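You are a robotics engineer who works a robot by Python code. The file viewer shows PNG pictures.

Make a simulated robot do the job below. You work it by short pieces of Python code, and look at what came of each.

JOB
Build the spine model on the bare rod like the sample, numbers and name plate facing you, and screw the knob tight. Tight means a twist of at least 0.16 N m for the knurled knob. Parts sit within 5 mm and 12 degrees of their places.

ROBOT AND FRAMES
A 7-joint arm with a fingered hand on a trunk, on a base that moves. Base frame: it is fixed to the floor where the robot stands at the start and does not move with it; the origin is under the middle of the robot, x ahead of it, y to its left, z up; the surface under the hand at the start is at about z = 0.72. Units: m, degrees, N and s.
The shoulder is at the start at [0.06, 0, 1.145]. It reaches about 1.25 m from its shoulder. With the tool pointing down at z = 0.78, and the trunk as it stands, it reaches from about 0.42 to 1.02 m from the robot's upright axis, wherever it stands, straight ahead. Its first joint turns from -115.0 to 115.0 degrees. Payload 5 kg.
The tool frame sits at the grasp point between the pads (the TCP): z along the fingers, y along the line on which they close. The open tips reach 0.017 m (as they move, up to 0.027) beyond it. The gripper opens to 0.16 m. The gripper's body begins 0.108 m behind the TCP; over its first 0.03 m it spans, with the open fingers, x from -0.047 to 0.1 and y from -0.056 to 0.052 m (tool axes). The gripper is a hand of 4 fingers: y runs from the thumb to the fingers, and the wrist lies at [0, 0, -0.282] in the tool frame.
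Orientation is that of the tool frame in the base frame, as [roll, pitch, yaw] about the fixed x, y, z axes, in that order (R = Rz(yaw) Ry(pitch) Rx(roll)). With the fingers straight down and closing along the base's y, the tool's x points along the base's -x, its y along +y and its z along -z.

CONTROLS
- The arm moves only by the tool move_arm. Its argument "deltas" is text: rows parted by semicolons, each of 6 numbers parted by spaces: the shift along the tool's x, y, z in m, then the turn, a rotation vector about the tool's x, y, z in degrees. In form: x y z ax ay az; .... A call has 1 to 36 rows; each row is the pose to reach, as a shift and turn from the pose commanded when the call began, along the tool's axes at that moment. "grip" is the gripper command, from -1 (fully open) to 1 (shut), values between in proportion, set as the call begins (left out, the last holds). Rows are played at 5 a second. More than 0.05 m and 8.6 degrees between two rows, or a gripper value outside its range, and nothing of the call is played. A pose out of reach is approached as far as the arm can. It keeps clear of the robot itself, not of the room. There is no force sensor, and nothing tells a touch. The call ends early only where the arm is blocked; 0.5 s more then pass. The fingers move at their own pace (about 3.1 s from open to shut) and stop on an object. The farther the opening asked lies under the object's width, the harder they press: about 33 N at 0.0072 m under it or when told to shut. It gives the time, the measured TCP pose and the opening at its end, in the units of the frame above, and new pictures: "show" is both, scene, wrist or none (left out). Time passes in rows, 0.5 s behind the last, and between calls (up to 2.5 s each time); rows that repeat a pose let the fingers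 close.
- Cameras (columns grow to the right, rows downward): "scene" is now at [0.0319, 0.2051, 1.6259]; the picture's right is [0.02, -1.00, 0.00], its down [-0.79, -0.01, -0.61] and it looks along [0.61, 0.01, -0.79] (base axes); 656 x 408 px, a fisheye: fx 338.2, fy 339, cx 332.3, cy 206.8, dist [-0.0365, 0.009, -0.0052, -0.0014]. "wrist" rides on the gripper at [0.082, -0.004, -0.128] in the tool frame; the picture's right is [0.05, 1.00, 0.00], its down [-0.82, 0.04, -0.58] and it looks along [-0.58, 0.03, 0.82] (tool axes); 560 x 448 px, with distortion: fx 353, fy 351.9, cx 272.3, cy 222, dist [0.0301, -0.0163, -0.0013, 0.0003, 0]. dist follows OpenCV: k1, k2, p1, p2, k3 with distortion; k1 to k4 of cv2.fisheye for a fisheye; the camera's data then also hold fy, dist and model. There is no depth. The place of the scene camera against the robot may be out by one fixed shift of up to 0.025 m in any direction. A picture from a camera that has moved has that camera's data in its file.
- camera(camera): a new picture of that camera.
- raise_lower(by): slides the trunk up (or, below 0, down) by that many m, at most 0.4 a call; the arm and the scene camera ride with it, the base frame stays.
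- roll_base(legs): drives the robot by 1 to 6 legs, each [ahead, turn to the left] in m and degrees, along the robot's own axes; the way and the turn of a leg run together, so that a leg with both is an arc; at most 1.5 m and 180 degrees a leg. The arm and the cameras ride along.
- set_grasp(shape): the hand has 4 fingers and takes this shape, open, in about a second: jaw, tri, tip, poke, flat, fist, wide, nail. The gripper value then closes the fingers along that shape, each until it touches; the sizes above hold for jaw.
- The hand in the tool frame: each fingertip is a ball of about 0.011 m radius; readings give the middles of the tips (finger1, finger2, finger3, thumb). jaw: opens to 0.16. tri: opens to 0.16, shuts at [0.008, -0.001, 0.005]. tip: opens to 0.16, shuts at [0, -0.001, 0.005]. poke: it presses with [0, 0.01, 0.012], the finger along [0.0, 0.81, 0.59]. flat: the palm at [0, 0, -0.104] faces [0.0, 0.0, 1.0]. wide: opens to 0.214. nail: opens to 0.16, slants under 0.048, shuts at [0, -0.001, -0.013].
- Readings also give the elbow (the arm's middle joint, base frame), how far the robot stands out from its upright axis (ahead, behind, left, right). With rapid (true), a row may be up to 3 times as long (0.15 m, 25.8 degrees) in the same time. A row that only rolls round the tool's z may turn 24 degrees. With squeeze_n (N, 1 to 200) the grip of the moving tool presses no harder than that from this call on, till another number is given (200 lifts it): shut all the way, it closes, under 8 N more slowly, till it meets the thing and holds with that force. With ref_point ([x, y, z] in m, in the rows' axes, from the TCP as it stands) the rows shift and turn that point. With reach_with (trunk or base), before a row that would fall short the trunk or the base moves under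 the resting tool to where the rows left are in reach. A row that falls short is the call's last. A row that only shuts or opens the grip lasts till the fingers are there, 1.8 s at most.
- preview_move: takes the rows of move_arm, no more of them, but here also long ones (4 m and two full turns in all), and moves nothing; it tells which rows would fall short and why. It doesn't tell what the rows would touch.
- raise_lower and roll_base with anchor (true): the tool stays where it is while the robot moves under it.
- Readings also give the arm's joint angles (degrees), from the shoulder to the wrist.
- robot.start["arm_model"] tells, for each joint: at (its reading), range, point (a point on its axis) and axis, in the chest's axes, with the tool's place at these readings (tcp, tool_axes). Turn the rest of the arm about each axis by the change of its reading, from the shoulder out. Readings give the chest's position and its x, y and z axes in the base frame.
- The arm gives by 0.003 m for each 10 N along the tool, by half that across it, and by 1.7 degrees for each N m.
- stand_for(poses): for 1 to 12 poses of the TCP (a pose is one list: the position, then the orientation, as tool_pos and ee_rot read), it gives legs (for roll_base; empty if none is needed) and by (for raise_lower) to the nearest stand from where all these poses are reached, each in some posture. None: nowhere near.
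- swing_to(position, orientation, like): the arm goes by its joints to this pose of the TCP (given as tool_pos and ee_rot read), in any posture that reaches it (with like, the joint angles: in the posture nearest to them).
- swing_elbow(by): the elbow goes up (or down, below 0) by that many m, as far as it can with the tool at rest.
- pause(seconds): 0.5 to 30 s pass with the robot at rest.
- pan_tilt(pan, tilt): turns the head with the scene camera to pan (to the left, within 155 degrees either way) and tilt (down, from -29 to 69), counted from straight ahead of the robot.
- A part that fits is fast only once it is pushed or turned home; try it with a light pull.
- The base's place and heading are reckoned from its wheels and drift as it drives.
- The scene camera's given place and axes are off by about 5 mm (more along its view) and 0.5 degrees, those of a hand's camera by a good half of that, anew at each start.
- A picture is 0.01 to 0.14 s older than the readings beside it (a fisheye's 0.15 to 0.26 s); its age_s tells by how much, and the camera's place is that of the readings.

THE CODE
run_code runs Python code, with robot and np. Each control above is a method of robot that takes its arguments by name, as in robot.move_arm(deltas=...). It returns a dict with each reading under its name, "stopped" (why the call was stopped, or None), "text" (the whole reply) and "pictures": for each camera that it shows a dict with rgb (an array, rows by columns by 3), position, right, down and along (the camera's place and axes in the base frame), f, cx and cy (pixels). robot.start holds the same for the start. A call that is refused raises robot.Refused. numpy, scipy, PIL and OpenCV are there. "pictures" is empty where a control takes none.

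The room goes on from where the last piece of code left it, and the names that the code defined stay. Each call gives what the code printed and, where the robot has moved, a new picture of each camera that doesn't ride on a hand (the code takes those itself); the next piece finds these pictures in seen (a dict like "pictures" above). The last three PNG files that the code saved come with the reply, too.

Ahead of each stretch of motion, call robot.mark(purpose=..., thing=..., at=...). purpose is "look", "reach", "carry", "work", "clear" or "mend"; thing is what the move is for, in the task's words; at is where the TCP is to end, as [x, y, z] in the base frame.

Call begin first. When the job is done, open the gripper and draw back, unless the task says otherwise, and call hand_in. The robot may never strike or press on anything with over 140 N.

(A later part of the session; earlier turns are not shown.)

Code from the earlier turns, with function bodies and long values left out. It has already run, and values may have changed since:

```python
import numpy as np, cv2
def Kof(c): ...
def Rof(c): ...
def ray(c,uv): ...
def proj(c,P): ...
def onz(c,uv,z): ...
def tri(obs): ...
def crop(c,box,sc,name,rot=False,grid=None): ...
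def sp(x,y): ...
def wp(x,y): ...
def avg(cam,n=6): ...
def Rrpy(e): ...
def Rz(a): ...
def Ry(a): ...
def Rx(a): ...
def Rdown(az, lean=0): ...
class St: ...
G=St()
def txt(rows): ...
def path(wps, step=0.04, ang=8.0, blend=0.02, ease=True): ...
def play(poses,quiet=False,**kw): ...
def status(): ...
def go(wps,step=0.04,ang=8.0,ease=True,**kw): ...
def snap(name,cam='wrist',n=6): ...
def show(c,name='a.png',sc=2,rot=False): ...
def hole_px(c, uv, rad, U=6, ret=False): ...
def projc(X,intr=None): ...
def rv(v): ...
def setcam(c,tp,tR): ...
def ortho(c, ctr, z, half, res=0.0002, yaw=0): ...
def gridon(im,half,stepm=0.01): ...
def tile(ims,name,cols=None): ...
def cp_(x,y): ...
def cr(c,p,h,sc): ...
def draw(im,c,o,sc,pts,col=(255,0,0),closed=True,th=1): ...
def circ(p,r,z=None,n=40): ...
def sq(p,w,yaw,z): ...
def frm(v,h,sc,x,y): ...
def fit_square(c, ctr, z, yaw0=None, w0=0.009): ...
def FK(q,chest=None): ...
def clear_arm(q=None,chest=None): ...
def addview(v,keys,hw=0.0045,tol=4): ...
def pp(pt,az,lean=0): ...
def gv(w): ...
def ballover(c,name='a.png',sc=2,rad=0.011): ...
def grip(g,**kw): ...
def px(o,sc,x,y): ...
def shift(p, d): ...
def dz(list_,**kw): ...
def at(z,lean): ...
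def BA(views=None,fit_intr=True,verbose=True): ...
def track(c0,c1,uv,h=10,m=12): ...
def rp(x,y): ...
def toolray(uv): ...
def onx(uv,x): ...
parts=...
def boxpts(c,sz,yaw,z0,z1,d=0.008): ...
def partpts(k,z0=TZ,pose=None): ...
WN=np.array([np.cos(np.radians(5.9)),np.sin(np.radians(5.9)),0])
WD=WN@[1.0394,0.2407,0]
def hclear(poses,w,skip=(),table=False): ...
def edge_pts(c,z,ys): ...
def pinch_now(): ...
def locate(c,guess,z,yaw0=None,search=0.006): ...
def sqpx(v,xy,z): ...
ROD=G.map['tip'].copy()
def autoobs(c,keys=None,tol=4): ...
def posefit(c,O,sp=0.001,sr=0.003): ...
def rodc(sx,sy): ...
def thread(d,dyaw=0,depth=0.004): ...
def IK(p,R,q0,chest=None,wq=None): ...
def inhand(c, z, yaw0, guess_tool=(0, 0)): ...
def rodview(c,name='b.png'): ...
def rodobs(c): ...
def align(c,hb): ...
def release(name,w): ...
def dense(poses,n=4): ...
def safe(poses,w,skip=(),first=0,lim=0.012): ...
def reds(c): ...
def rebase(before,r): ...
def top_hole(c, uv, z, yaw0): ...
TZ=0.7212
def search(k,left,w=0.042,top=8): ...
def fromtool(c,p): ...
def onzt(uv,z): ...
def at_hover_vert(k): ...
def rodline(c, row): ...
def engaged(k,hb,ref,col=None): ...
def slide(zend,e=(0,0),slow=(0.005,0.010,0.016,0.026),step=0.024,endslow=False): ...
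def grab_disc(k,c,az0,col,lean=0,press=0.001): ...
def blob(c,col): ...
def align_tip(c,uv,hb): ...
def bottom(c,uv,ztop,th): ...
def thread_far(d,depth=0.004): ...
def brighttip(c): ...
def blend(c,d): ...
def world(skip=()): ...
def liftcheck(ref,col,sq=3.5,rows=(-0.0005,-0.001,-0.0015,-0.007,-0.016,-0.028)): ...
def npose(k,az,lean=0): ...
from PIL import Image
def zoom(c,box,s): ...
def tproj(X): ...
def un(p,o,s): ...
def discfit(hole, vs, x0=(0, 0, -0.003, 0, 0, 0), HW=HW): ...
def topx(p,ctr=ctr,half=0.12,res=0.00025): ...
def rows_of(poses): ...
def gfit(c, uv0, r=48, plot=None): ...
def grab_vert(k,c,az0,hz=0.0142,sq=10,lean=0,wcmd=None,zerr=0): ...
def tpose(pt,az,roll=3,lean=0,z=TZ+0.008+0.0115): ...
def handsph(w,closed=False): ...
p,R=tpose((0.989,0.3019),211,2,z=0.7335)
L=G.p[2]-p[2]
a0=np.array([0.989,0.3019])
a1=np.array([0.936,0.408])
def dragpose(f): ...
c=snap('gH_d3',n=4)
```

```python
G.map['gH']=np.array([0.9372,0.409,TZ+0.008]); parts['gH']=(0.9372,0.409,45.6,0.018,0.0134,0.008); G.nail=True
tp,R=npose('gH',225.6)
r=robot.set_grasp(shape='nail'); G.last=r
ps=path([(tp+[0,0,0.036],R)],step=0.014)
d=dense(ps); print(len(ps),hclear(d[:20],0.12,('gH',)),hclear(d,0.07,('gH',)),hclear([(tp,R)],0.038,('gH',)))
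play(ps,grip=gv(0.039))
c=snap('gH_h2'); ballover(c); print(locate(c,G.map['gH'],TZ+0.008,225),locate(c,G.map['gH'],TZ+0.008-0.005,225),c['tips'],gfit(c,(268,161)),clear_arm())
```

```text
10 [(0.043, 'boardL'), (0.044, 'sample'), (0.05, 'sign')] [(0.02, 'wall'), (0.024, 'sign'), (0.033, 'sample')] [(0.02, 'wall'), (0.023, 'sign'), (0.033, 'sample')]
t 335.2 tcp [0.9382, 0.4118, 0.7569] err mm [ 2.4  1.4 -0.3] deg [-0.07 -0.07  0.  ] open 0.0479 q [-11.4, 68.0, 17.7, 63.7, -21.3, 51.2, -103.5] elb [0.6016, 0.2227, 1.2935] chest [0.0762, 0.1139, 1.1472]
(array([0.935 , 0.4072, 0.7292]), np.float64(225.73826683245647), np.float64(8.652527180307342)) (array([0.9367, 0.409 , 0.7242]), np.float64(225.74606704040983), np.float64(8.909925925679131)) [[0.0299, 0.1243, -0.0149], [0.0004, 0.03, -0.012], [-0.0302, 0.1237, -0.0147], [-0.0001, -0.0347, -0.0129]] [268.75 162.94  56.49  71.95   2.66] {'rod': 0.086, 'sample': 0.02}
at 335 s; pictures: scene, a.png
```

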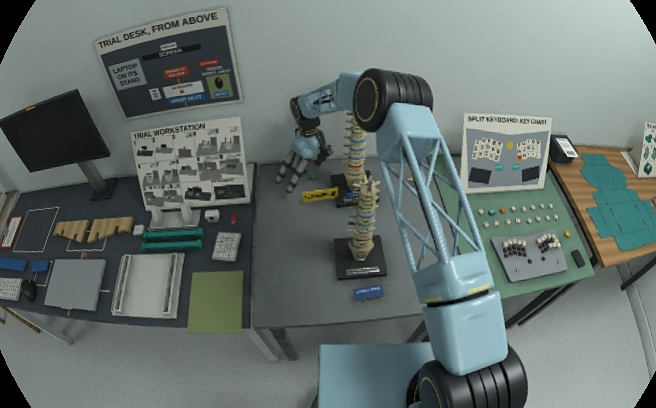

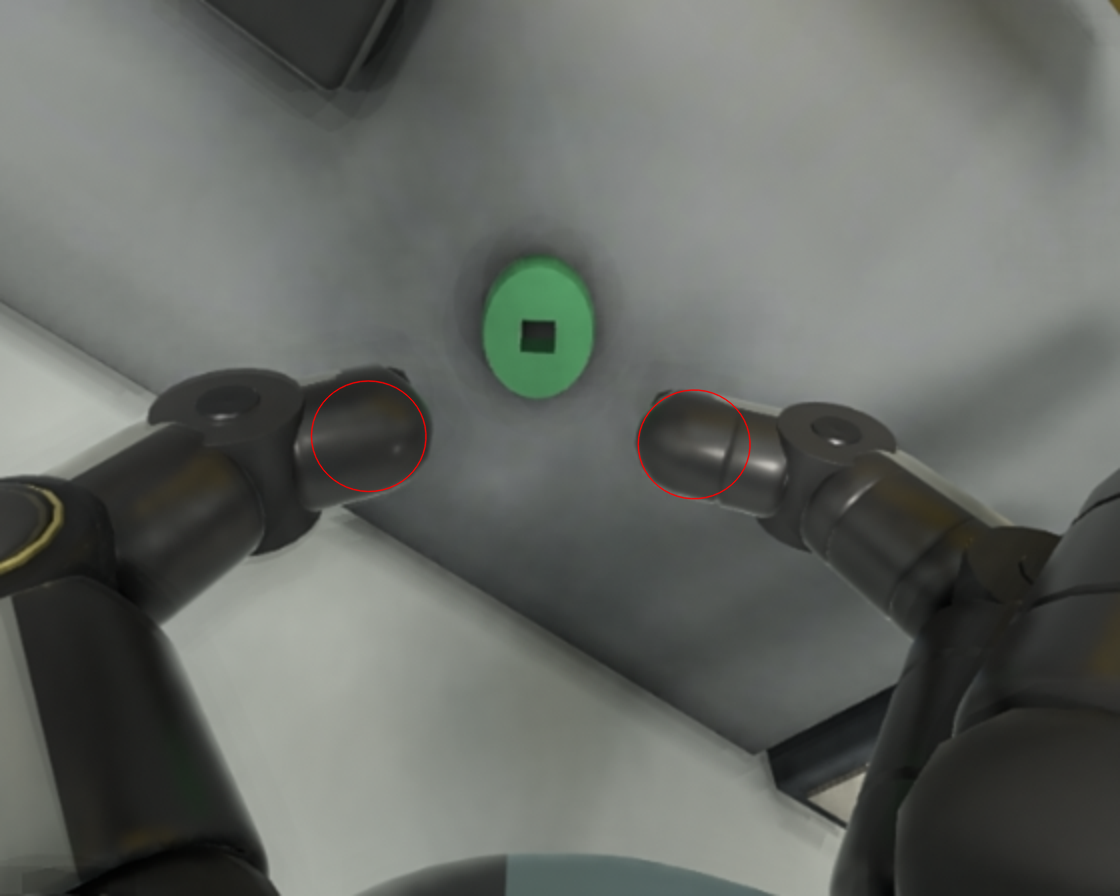

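```python
ref=grab_disc('gH',c,225.7,'g',press=0.002)
print(gfit(G.pics['gH_pre'],(270,206)))
robot.mark(purpose='carry',thing='green disc',at=[0.598,0.245,1.06])
dz([-0.0015,-0.003,-0.005,-0.011,-0.019],squeeze_n=3.5)
c=snap('gH_lift',n=4); print(blob(c,'g'),blob(ref,'g'),G.last['opening'],c['tips']); crop(c,(205,155,335,260),6,'b.png')
```

```text
t 337.5 tcp [0.9357, 0.4097, 0.7218] err mm [1.3 0.5 2.6] deg [-0.14 -0.28 -0.34] open 0.0394 q [-11.6, 70.8, 17.2, 62.9, -21.8, 49.2, -103.3] elb [0.6061, 0.2251, 1.2748] chest [0.0761, 0.1141, 1.1472]
before [ 0.0021 -0.0007 -0.0103] 0.4 8.42 [[0.0302, 0.124, -0.0155], [0.0004, 0.03, -0.012], [-0.0303, 0.1221, -0.013], [-0.0006, -0.032, -0.0136]]
t 339.0 open 0.022 [-0.0002, 0.0191, -0.012] [-0.0007, -0.0252, -0.0138] None
t 339.0 tcp [0.9352, 0.4092, 0.7229] err mm [ 0.8 -0.   3.7] deg [ 0.07 -0.07 -0.24] open 0.022 q [-11.5, 70.8, 17.4, 62.8, -21.7, 49.3, -103.5] elb [0.6099, 0.2228, 1.2724] chest [0.0758, 0.114, 1.1473]
held [ 0.0028 -0.0029 -0.0103] 1.1 8.42
[270.58 206.12  66.37  80.68   3.21]
t 340.5 tcp [0.9354, 0.4099, 0.7388] err mm [1.  0.7 0.6] deg [-0.07 -0.21 -0.24] open 0.0199 q [-11.5, 69.3, 17.5, 63.5, -21.7, 49.9, -103.3] elb [0.6041, 0.2218, 1.2846] chest [0.0762, 0.1141, 1.1472]
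[266.19 202.51  64.78] [265.07 204.35  65.44] 0.0199 [[0.0301, 0.1069, -0.0022], [-0.0004, 0.0193, -0.0121], [-0.0303, 0.1125, -0.0037], [-0.0007, -0.0252, -0.0138]]
at 340 s; pictures: scene, a.png, b.png
```

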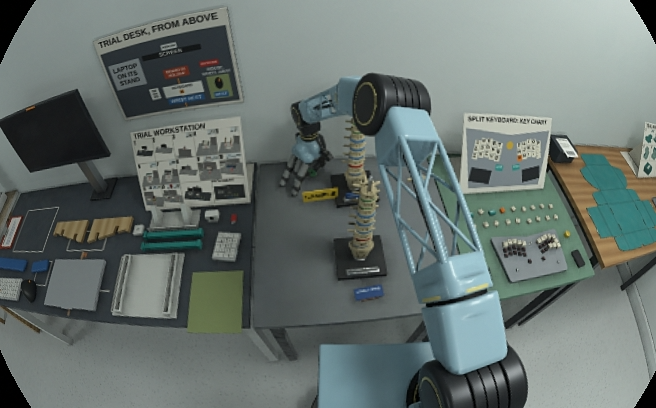

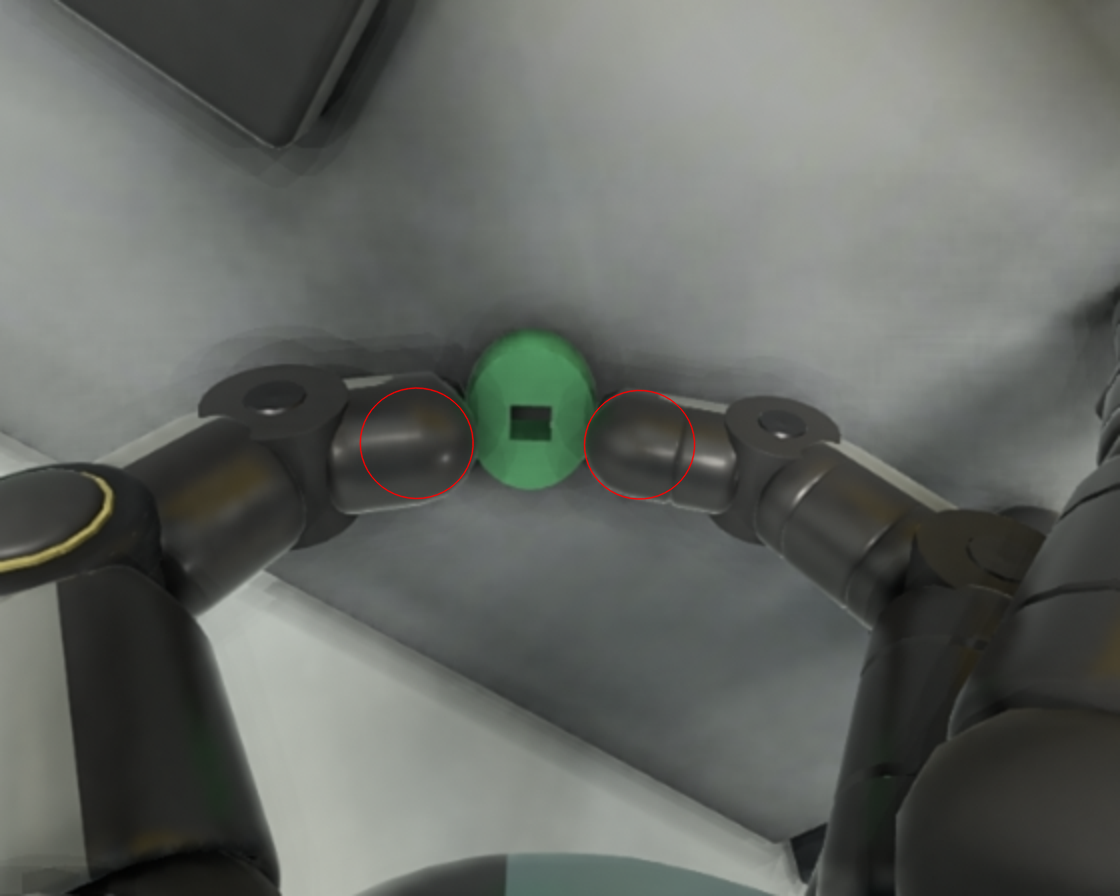

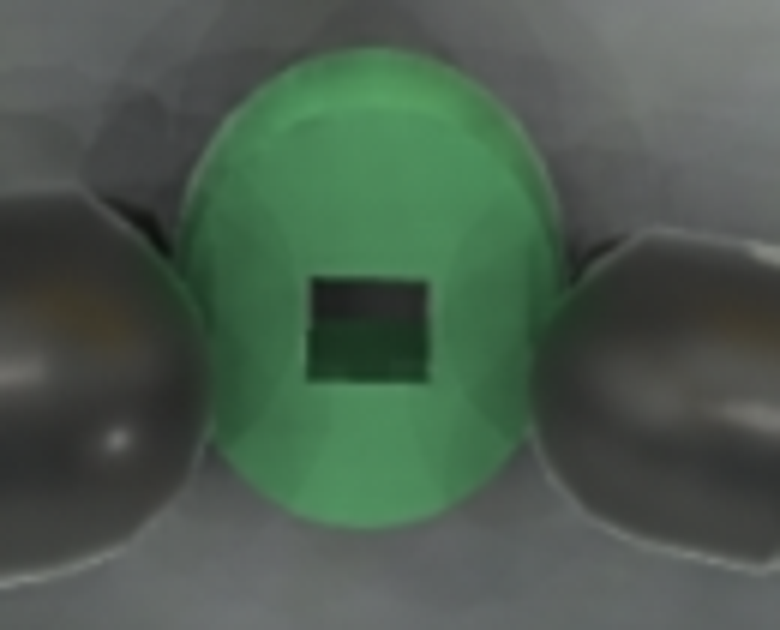

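```python
GA,GB=0.0134,0.018
lv=discfit(un([[309,278],[431,279],[428,384],[307,381]],(205,155),6),un([[0,48],[0,106],[0,528]],(205,155),6)[:,1],HW=0.00863)
GA,GB=0.018,0.0134
G.lift=c
R=Rdown(96.4-1.0,0); hv=np.array([0.5978,0.2435,1.165])-R@[-0.0005,-0.002,0]*[1,1,0]
W=[(G.p+[-0.015,0.02,0.09],G.R),(np.array([0.80,0.46,0.98]),Rdown(190)),(np.array([0.67,0.39,1.165]),Rdown(135)),(hv,R)]
ps=safe(path(W,step=0.038),0.025,('gH',),first=1)
q=np.array(G.last['joint angles']); out=[]
for pp_,Rr in ps: q,e=IK(pp_,Rr,q); out.append(clear_arm(q))
print(min(o['rod'] for o in out),min(o['sample'] for o in out)); print(robot.preview_move(deltas=txt(rows_of(ps)))['text'][:60])
play(ps,squeeze_n=3)
G.left.discard('gH')
c=snap('gH_hov'); print(blob(c,'g'),G.last['opening']); crop(c,(205,155,335,260),6,'a.png'); o=rodview(c)
```

```text
top [-0.9 -2.4 -3.7] rot [ 0.2  0.8 -1.3] bottom [-0.8 -2.4  4.3] res [-0.3  0.1  0.2  0.4 -0.  -0.3  0.1 -0.2  0.1 -0.3  0.   0.1]
clear [(0.024, 'sign'), (0.025, 'wall'), (0.038, 'sample')] rows 21
0.084 0.022
every row is in reach
fingertips at the last pose, as now be
t 345.8 tcp [0.5999, 0.245, 1.1675] err mm [0.2 0.8 2.5] deg [-0.12  0.19 -0.1 ] open 0.02 q [-20.4, 2.4, -4.7, 117.9, 0.1, 60.0, 10.4] elb [0.1966, 0.1296, 1.644] chest [0.0763, 0.1137, 1.1455]
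[266.53 203.78  63.68] 0.02
pred corners [[306. 449.]
 [309. 246.]]
at 346 s; pictures: scene, a.png, b.png
```

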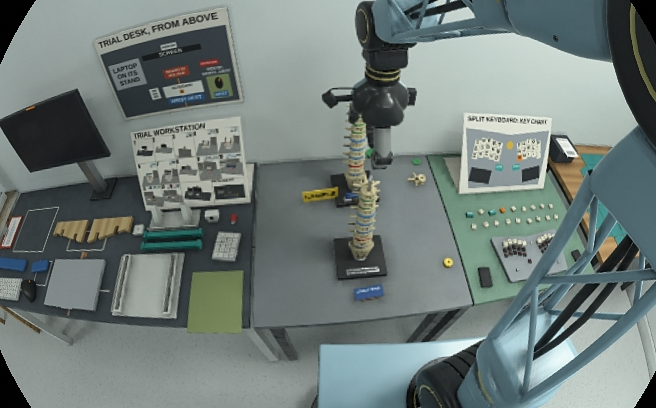

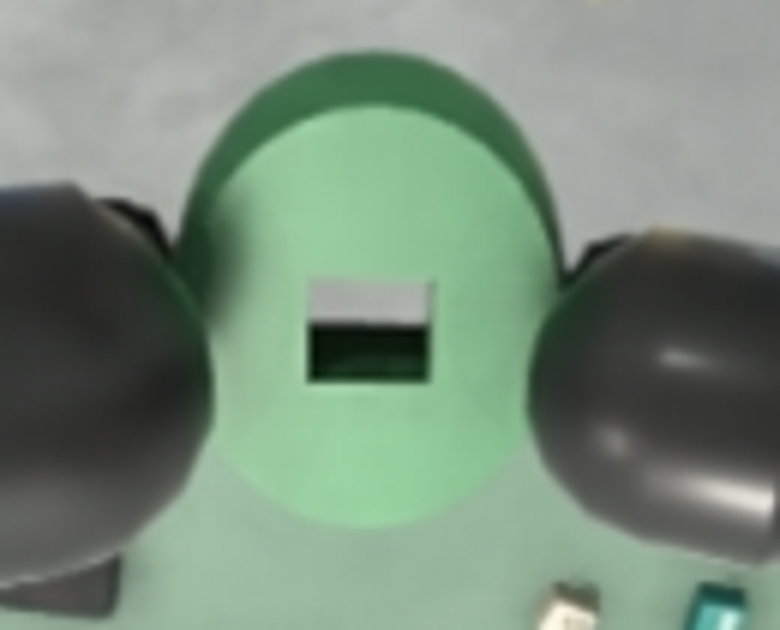

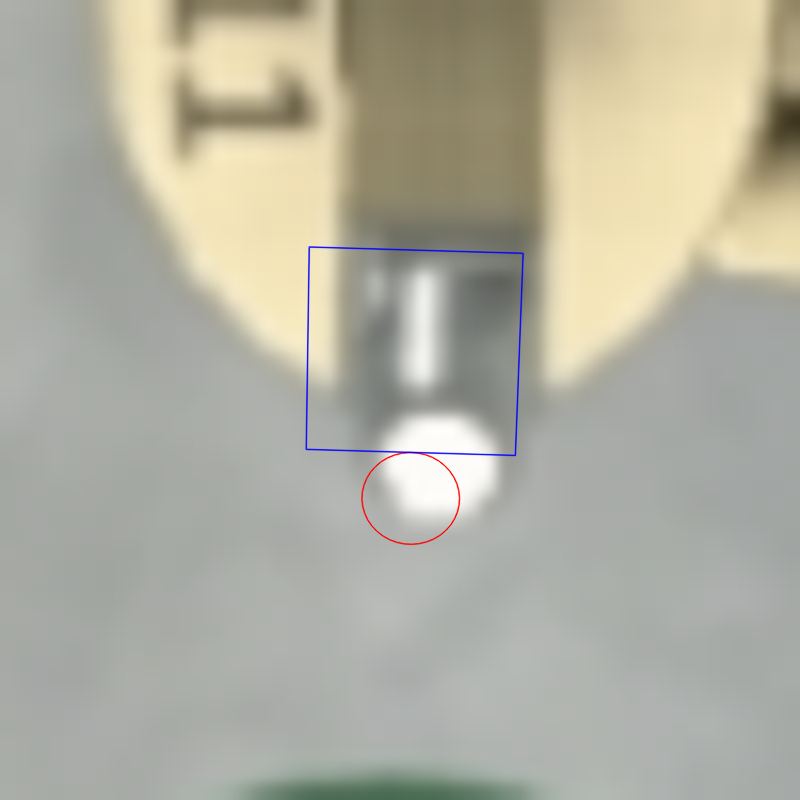

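```python
hb=np.array([-0.0008,-0.0022,0.0043])
uv=(np.array([440,465])+.5)/16-.5+o
d=align_tip(c,uv,hb); G.ref=c; G.hb=hb
d=blend(c,d); print(d); assert np.abs(d[:2]).max()<0.004
thread(d,depth=0.007)
c=snap('gH_eng',n=4); print(blob(c,'g'),blob(G.ref,'g'),G.last['opening']); crop(c,(190,120,350,260),6,'a.png')
```

```text
pose err mm [-0.95 -1.17  0.18] deg [-0.14 -0.06 -0.09] {'gF': 0.1, 'tip': 0.0}
to tip [ 0.0011  0.0016 -0.0585]
[ 0.0009  0.001  -0.0585]
t 347.3 tcp [0.6035, 0.2462, 1.0981] err mm [ 2.9  1.  -1.4] deg [-0.12  0.19 -0.1 ] open 0.0199 q [-20.1, 6.8, -4.5, 122.2, 0.5, 51.2, 10.1] elb [0.2319, 0.1464, 1.6355] chest [0.0762, 0.1136, 1.1456]
[266.03 203.11  62.66] [266.53 203.78  63.68] 0.0199
at 347 s; pictures: scene, a.png
```

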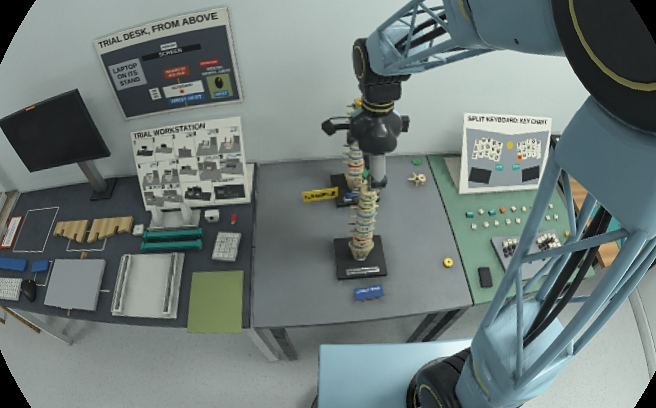

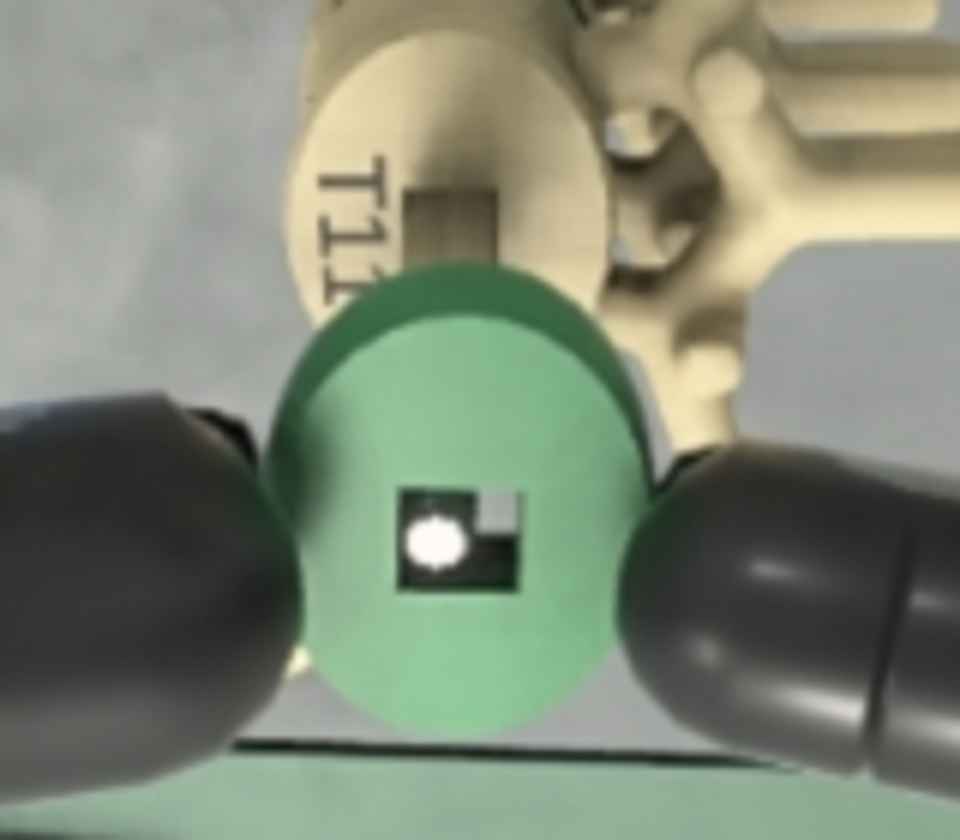

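```python
e=-G.R[:2,1]*0.0017
slide(1.0635,e,slow=(0.001,0.004,0.008,0.012,0.018),step=0.012)
c=snap('gH_dn',n=3); print(blob(c,'g'),G.last['opening']); crop(c,(170,120,370,300),5,'a.png')
robot.mark(purpose='clear',thing='green disc',at=G.p.round(4).tolist())
grip(gv(0.044),squeeze_n=10)
c=snap('gH_rel',n=3); show(c,'b.png'); G.stack=1.061
```

```text
t 349.0 tcp [0.6006, 0.2469, 1.0634] err mm [ 1.7  1.8 -0.1] deg [-0.12  0.19 -0.1 ] open 0.0199 q [-19.9, 9.2, -4.3, 124.5, 0.8, 46.6, 9.8] elb [0.2526, 0.1502, 1.6332] chest [0.0763, 0.1136, 1.1456]
[267.08 201.3   60.88] 0.0199
t 350.7 open 0.042 [0.0003, 0.0321, -0.0109] [0.0004, -0.035, -0.0135] None
at 351 s; pictures: scene, a.png, b.png
```

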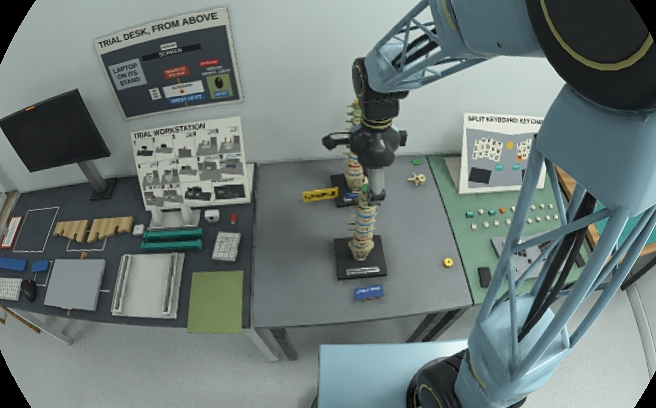

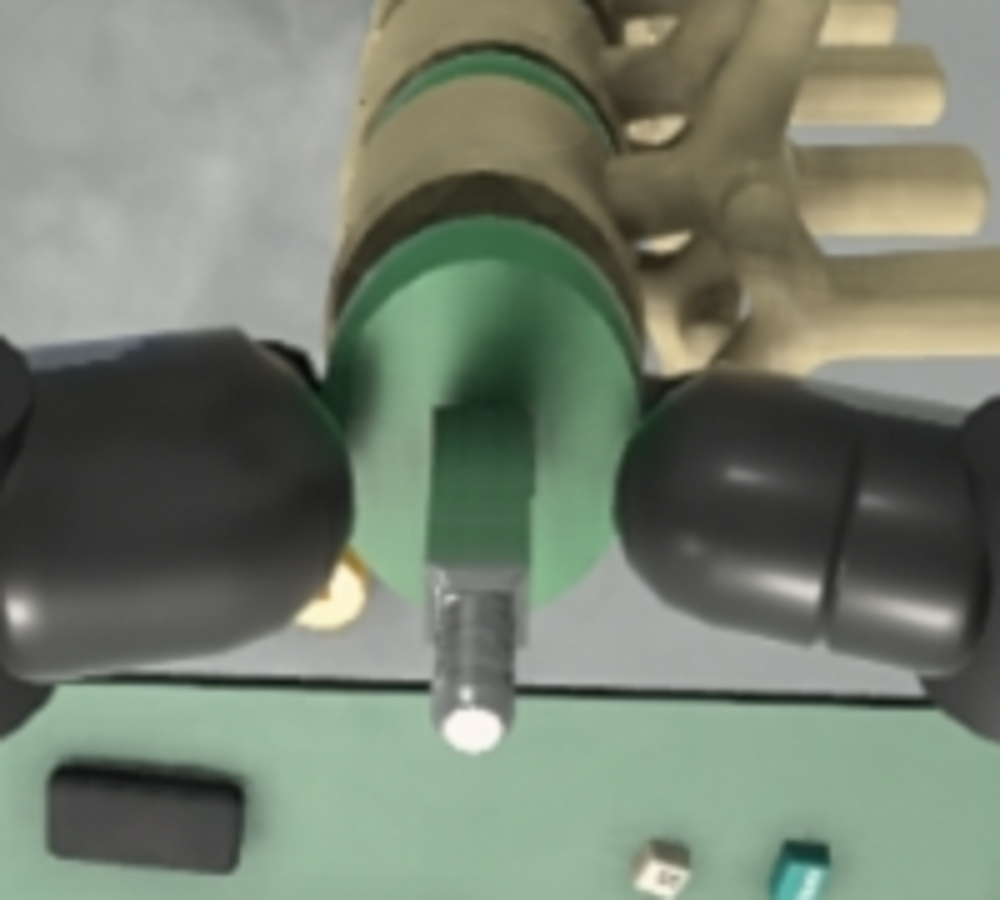

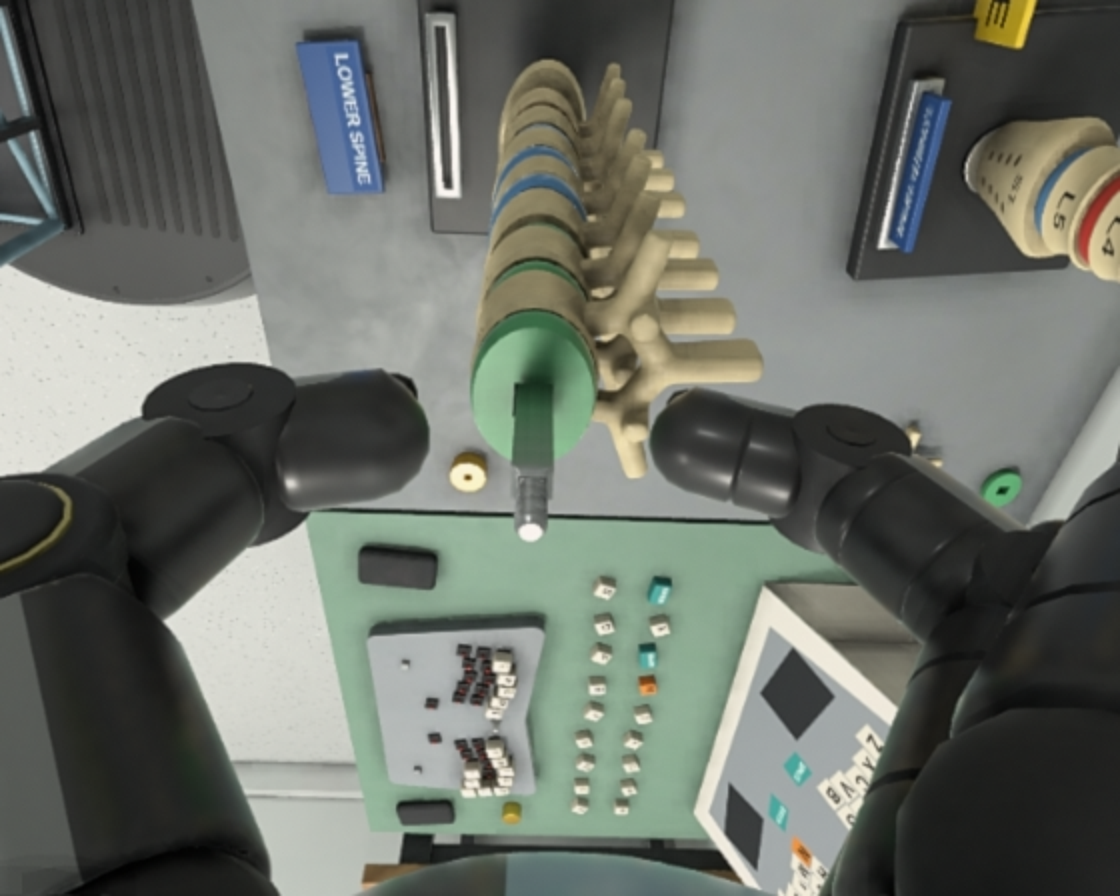

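```python
robot.mark(purpose='clear',thing='green disc',at=(G.p+[0,0,0.065]).round(4).tolist())
dz([-0.012,-0.035,-0.056,-0.065],grip=gv(0.09))
G.nail=False
t=G.map['T10']; tp,R=pp([t[0],t[1],TZ+0.014-0.003],96,0)
robot.mark(purpose='reach',thing='vertebra T10',at=tp.round(4).tolist())
W=[(G.p+[0.0,-0.02,0.025],G.R),(np.array([0.72,0.06,1.10]),R),(tp+[-0.03,0.01,0.16],R),(tp+[-0.004,0,0.045],R)]
ps=path(W,step=0.045)
d=dense(ps); print(hclear(d,0.056,('T10',)),hclear(d[:50],0.14,('T10',)),len(ps),hclear([(tp,R)],0.056,('T10',)))
pv=robot.preview_move(deltas=txt(rows_of(ps)))['text']; print(pv[:60])
assert 'every row' in pv and hclear(d,0.056,('T10',))[0][0]>0.007
r=robot.set_grasp(shape='tip'); G.last=r
play(ps,grip=gv(0.054))
c=snap('T10_h'); ballover(c); print(locate(c,G.map['T10'],G.map['T10'][2],96),G.map['T10'],c['tips'])
```

```text
t 352.0 tcp [0.6009, 0.2455, 1.1296] err mm [2.  0.4 1.1] deg [-0.1  -0.01  0.  ] open 0.0897 q [-19.8, 4.5, -4.2, 120.7, 0.2, 54.8, 10.3] elb [0.2132, 0.1378, 1.6419] chest [0.0763, 0.1137, 1.1455]
[(0.01, 'wall'), (0.034, 'rod'), (0.05, 'boardR')] [(0.041, 'wall'), (0.059, 'stack'), (0.073, 'rod')] 16 [(0.006, 'wall'), (0.019, 'gF'), (0.051, 'boardR')]
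every row is in reach
fingertips at the last pose, as now be
t 357.3 tcp [0.9211, -0.0063, 0.7829] err mm [2.1 3.1 0.7] deg [ 0.1   0.01 -0.2 ] open 0.0536 q [3.1, 58.7, -9.3, 78.4, 11.5, 43.8, -22.1] elb [0.5836, 0.0848, 1.3646] chest [0.0763, 0.1135, 1.145]
(array([ 0.9292, -0.0141,  0.7422]), np.float64(71.09609212549945), np.float64(10.818230410701593)) [ 0.923  -0.0094  0.7422] [[0.0298, 0.1248, -0.0155], [0.0002, 0.0372, 0.0062], [-0.0313, 0.1212, -0.0121], [0.0006, -0.039, 0.0043]]
at 357 s; pictures: scene, a.png
```

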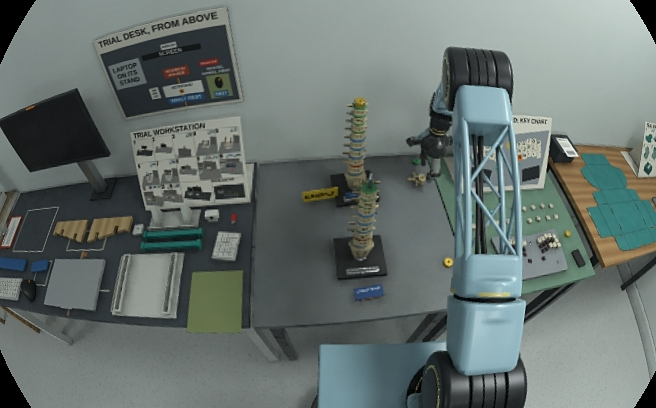

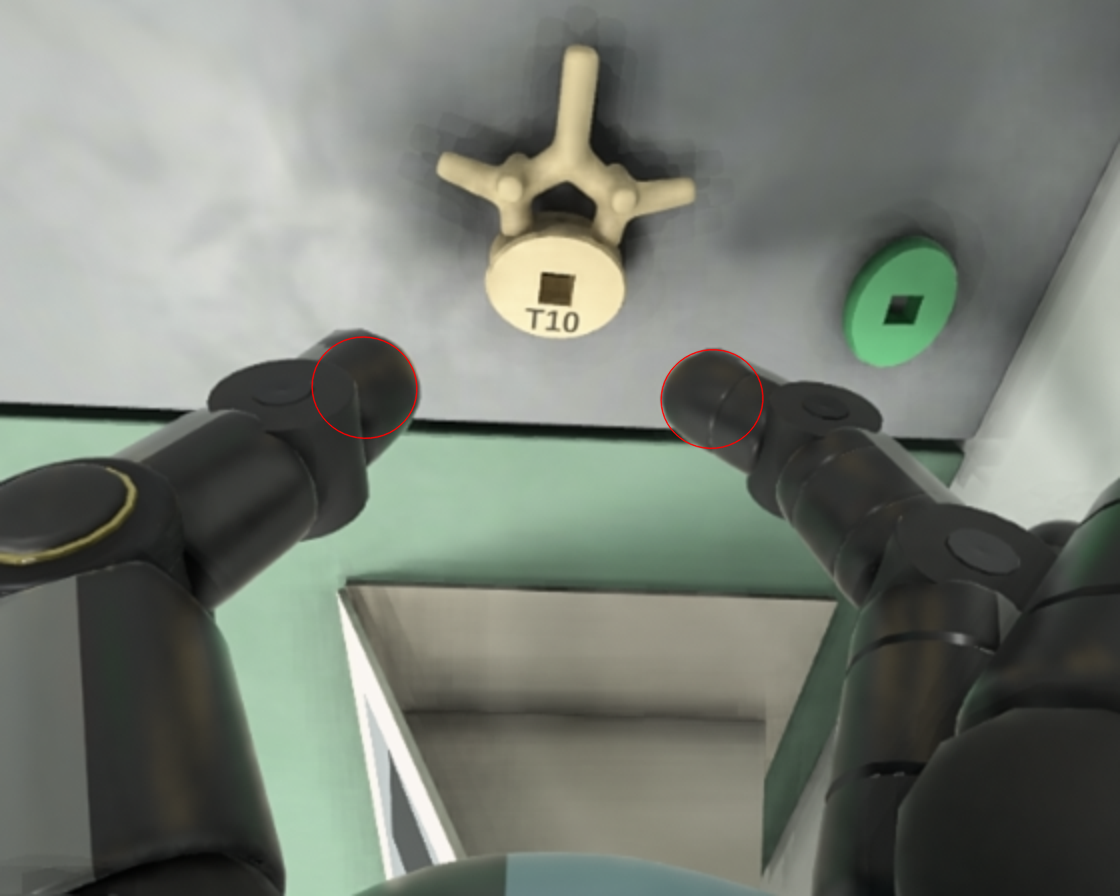

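```python
setcam(c,c['cp'],c['cR'])
for ze in (0,0.003,0.005,0.007):
    g=onz(c,[[278,144.5]],0.7422-ze)[0]; p,y,w=locate(c,g,0.7422-ze,93)
    g2=onz(c,[[451.5,155]],TZ+0.008-ze)[0]; p2,y2,w2=locate(c,g2,TZ+0.008-ze,97)
    edge=onz(c,np.array([[1119,147],[1040,305],[972,432]])/2,TZ-ze)
    print(ze,p,round(y,1),round(w,2),'gF',p2,round(y2,1),round(w2,2),'edge-T10',((edge-p)@WN).round(4),'edge-gF',((edge-p2)@WN).round(4),'edge-model',(edge@WN-WD).round(4))
print(G.p, G.map['gF'])
```

```text
0 [0.9204 0.0011 0.7422] 92.5 8.4 gF [1.0169 0.0039 0.7292] 98.3 8.69 edge-T10 [0.1394 0.1393 0.1379] edge-gF [0.0431 0.043  0.0416] edge-model [-0.0036 -0.0037 -0.0051]
0.003 [ 0.9207 -0.0001  0.7392] 92.5 8.55 gF [1.0188 0.0028 0.7262] 98.3 8.82 edge-T10 [0.1416 0.1415 0.14  ] edge-gF [0.0437 0.0436 0.0422] edge-model [-0.0013 -0.0013 -0.0028]
0.005 [ 0.9208 -0.001   0.7372] 92.5 8.65 gF [1.02   0.0021 0.7242] 98.3 8.91 edge-T10 [0.1431 0.143  0.1415] edge-gF [0.0441 0.044  0.0425] edge-model [ 0.0003  0.0002 -0.0013]
0.007 [ 0.921  -0.0018  0.7352] 92.5 8.75 gF [1.0212 0.0013 0.7222] 98.3 9.0 edge-T10 [0.1445 0.1444 0.1429] edge-gF [0.0445 0.0444 0.0429] edge-model [0.0018 0.0017 0.0002]
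[ 0.919  -0.0094  0.7822] [1.0195 0.0059 0.731 ]
at 357 s; pictures: none, as the robot has not moved
```

```python
G.map['T10']=np.array([0.9205,-0.0008,0.7415]); G.map['gF']=np.array([1.0195,0.0045,TZ+0.008]); parts['gF']=(1.0195,0.0045,98.3,0.018,0.0134,0.008)
def grip2(g,**kw):
    r=robot.move_arm(deltas='0 0 0 0 0 0;0 0 0 0 0 0;0 0 0 0 0 0',grip=g,**kw); G.last=r; return r
k='T10'; t=G.map[k]; zerr=0.004; hz=0.0138
p,y,w=locate(c,t,t[2]-zerr,92.5); print(p,y,w)
go([pp([p[0]-0.0003,p[1],TZ+hz-zerr],y,0)],step=0.022)
c=snap(k+'_pre'); h,dy,w=inhand(c,t[2]-zerr,y); print('before',h,round(dy,1),round(w,2),c['tips']); ballover(c)
```

```text
[ 0.9208 -0.0008  0.7375] 92.52756059945236 8.634457138774037
t 358.6 tcp [0.9218, -0.0003, 0.7382] err mm [1.3 0.5 2.2] deg [ 0.   -0.1  -0.03] open 0.054 q [2.6, 62.5, -9.4, 77.2, 12.6, 41.2, -19.0] elb [0.5967, 0.0873, 1.3372] chest [0.0762, 0.1135, 1.1451]
before [ 0.0027  0.0006 -0.0015] -0.1 8.61 [[0.0298, 0.1248, -0.0155], [0.0003, 0.0363, 0.006], [-0.0313, 0.1212, -0.0121], [0.0006, -0.039, 0.0043]]
at 359 s; pictures: scene, a.png
```

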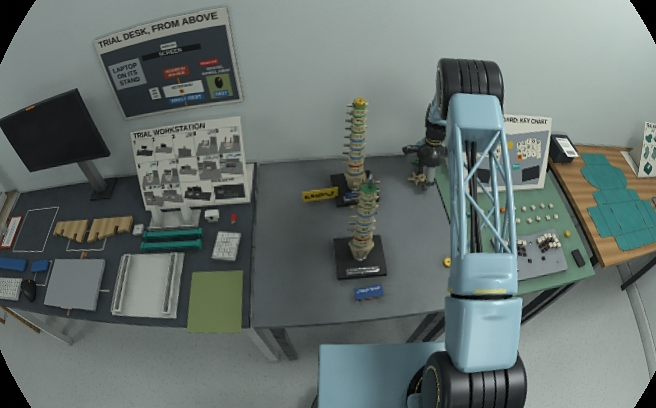

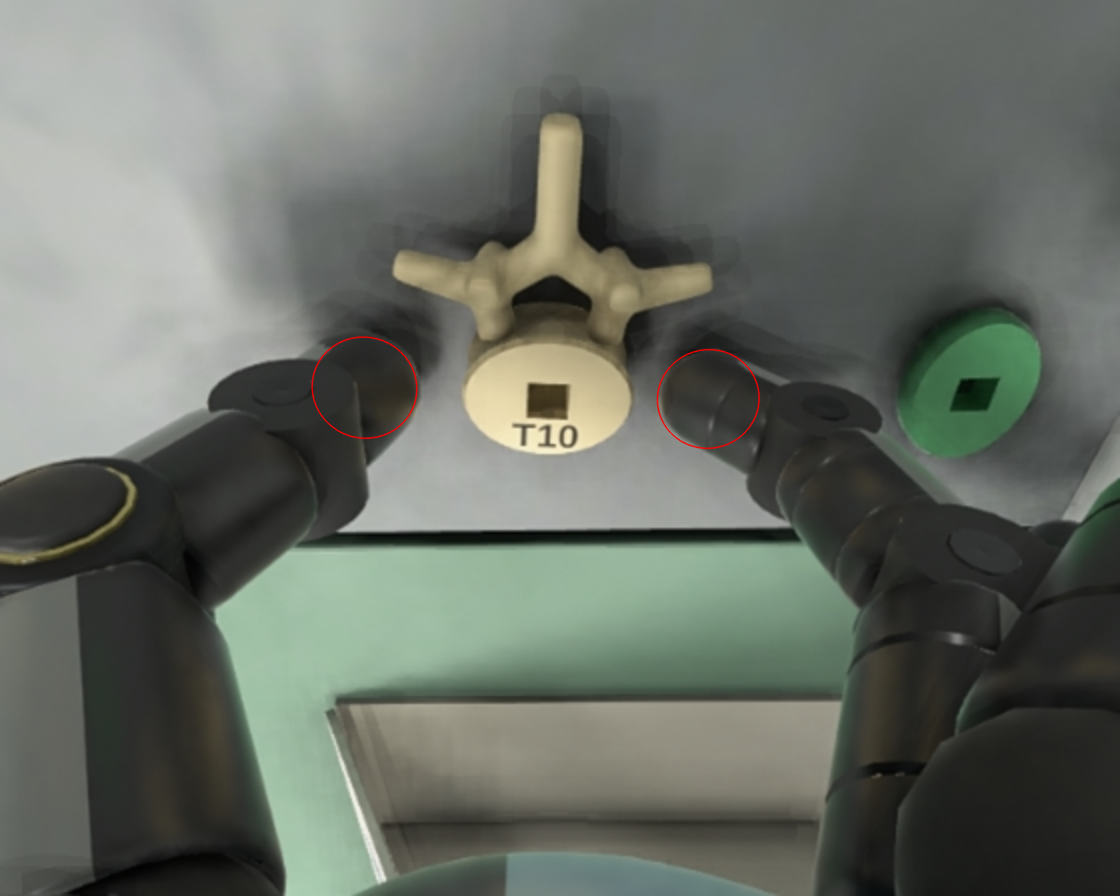

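```python
p1=G.p+G.R[:,0]*0.001+G.R[:,1]*0.0008+[0,0,-0.002]
play([(p1,G.R)]*5,grip=gv(0.029),squeeze_n=10)
c=snap('T10_held'); ballover(c); print(inhand(c,G.p[2]+0.0017,92.5),c['tips']); ref=c
```

```text
t 360.1 tcp [0.9234, 0.0, 0.7363] err mm [ 2.1 -0.2  2.3] deg [-0.03  0.6   0.07] open 0.0376 q [2.5, 62.9, -9.5, 76.4, 12.5, 42.3, -18.7] elb [0.5969, 0.0892, 1.3344] chest [0.0752, 0.1137, 1.1448]
(array([ 0.0022, -0.0034, -0.0017]), np.float64(-4.144310578621827), np.float64(8.690077015043842)) [[0.0303, 0.1062, -0.0009], [0.0001, 0.0241, 0.0057], [-0.03, 0.1047, 0.0], [-0.0001, -0.0309, 0.0036]]
at 360 s; pictures: scene, a.png
```

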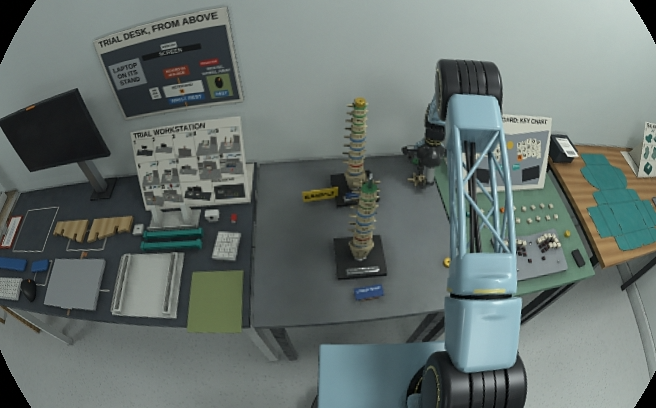

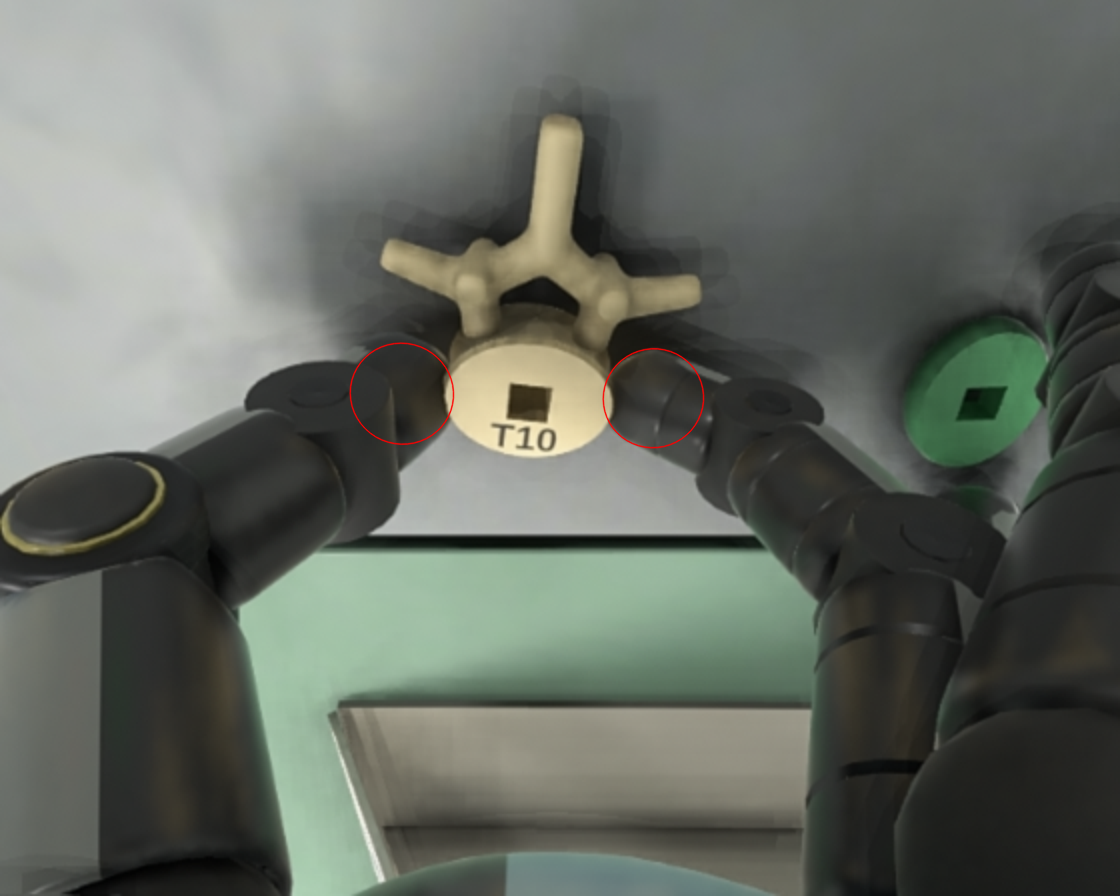

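```python
robot.mark(purpose='carry',thing='vertebra T10',at=[0.596,0.241,1.083])
play([(G.p+d_,G.R) for d_ in ([0,0,0.004],[-0.001,0,0.012],[-0.004,0,0.025])],quiet=True)
c=snap('T10_lift',n=3); sh=track(ref,c,(263,210),14); print(sh,G.last['opening'])
assert np.abs(sh[0]).max()<3
print(inhand(c,G.p[2]+0.001,92.5))
h,G.dy,w=inhand(c,G.p[2]+0.001,92.5)
R=Rdown(6.4-G.dy,0)
for z in (1.160,1.163,1.166):
    hv=np.array([0.5978,0.2435,z])-R@[h[0],h[1],0]*[1,1,0]; print(z,tproj(R.T@(ROD-hv))*2)
crop(c,(220,110,320,240),6,'a.png')
```

```text
(array([ 2.77, -1.96]), 0.983) 0.0355
(array([ 0.0028, -0.0022, -0.001 ]), np.float64(-4.2377262019979725), np.float64(8.770104099079829))
1.16 [[535.5702 287.4875]]
1.163 [[535.6611 283.2382]]
1.166 [[535.7498 279.0907]]
at 361 s; pictures: scene, a.png
```

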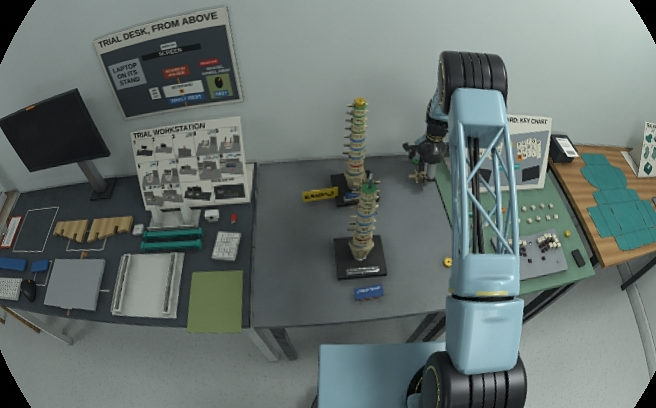

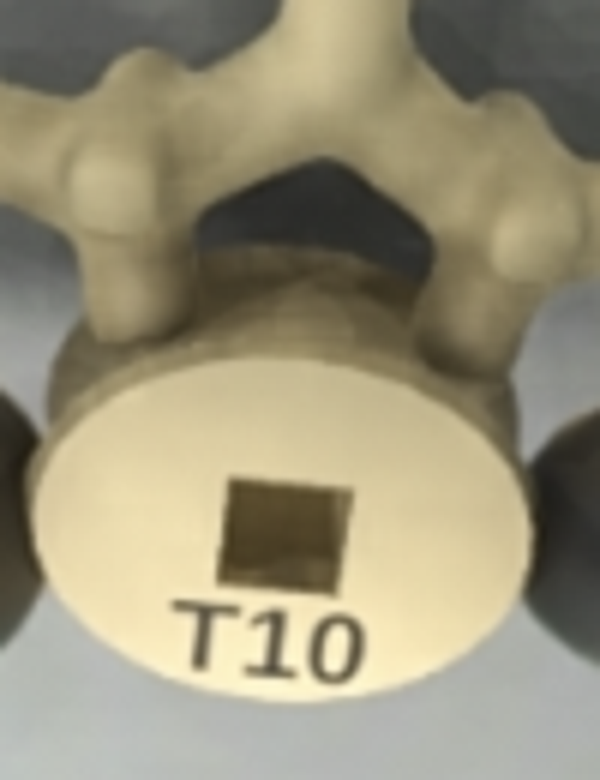

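```python
G.lift=c
hv=np.array([0.5978,0.2435,1.158])-R@[h[0],h[1],0]*[1,1,0]
W=[(G.p+[-0.03,0.005,0.09],G.R),(np.array([0.76,0.05,1.06]),Rdown(55)),(np.array([0.655,0.15,1.165]),Rdown(22)),(hv,R)]
ps=safe(path(W,step=0.04),0.035,('T10',),first=1)
print(robot.preview_move(deltas=txt(rows_of(ps)))['text'][:60])
play(ps); G.left.discard('T10')
c=snap('T10_hov',n=10); print(track(G.lift,c,(265,208),14),G.last['opening']); o=rodview(c); show(c,'c.png')
g=c['rgb'][int(o[1]):int(o[1])+50,int(o[0]):int(o[0])+50].astype(np.float32)
g=cv2.resize(g,None,fx=16,fy=16,interpolation=cv2.INTER_CUBIC)
Image.fromarray(np.clip((g-110)*3,0,255).astype(np.uint8)).save('a.png'); print(o)
```

```text
clear [(0.016, 'wall'), (0.041, 'rod'), (0.054, 'gF')] rows 18
every row is in reach
fingertips at the last pose, as now be
t 365.3 tcp [0.5971, 0.2404, 1.1573] err mm [ 1.7 -0.4 -0.7] deg [-0.08 -0.12  0.26] open 0.0334 q [-39.3, 2.4, -24.4, 119.4, 1.0, 58.3, 93.5] elb [0.1923, 0.14, 1.643] chest [0.0763, 0.1131, 1.1457]
(array([ 0.49, -0.64]), 0.952) 0.0334
pred corners [[518. 471.]
 [302. 446.]]
(242, 114)
at 365 s; pictures: scene, b.png, c.png, a.png
```

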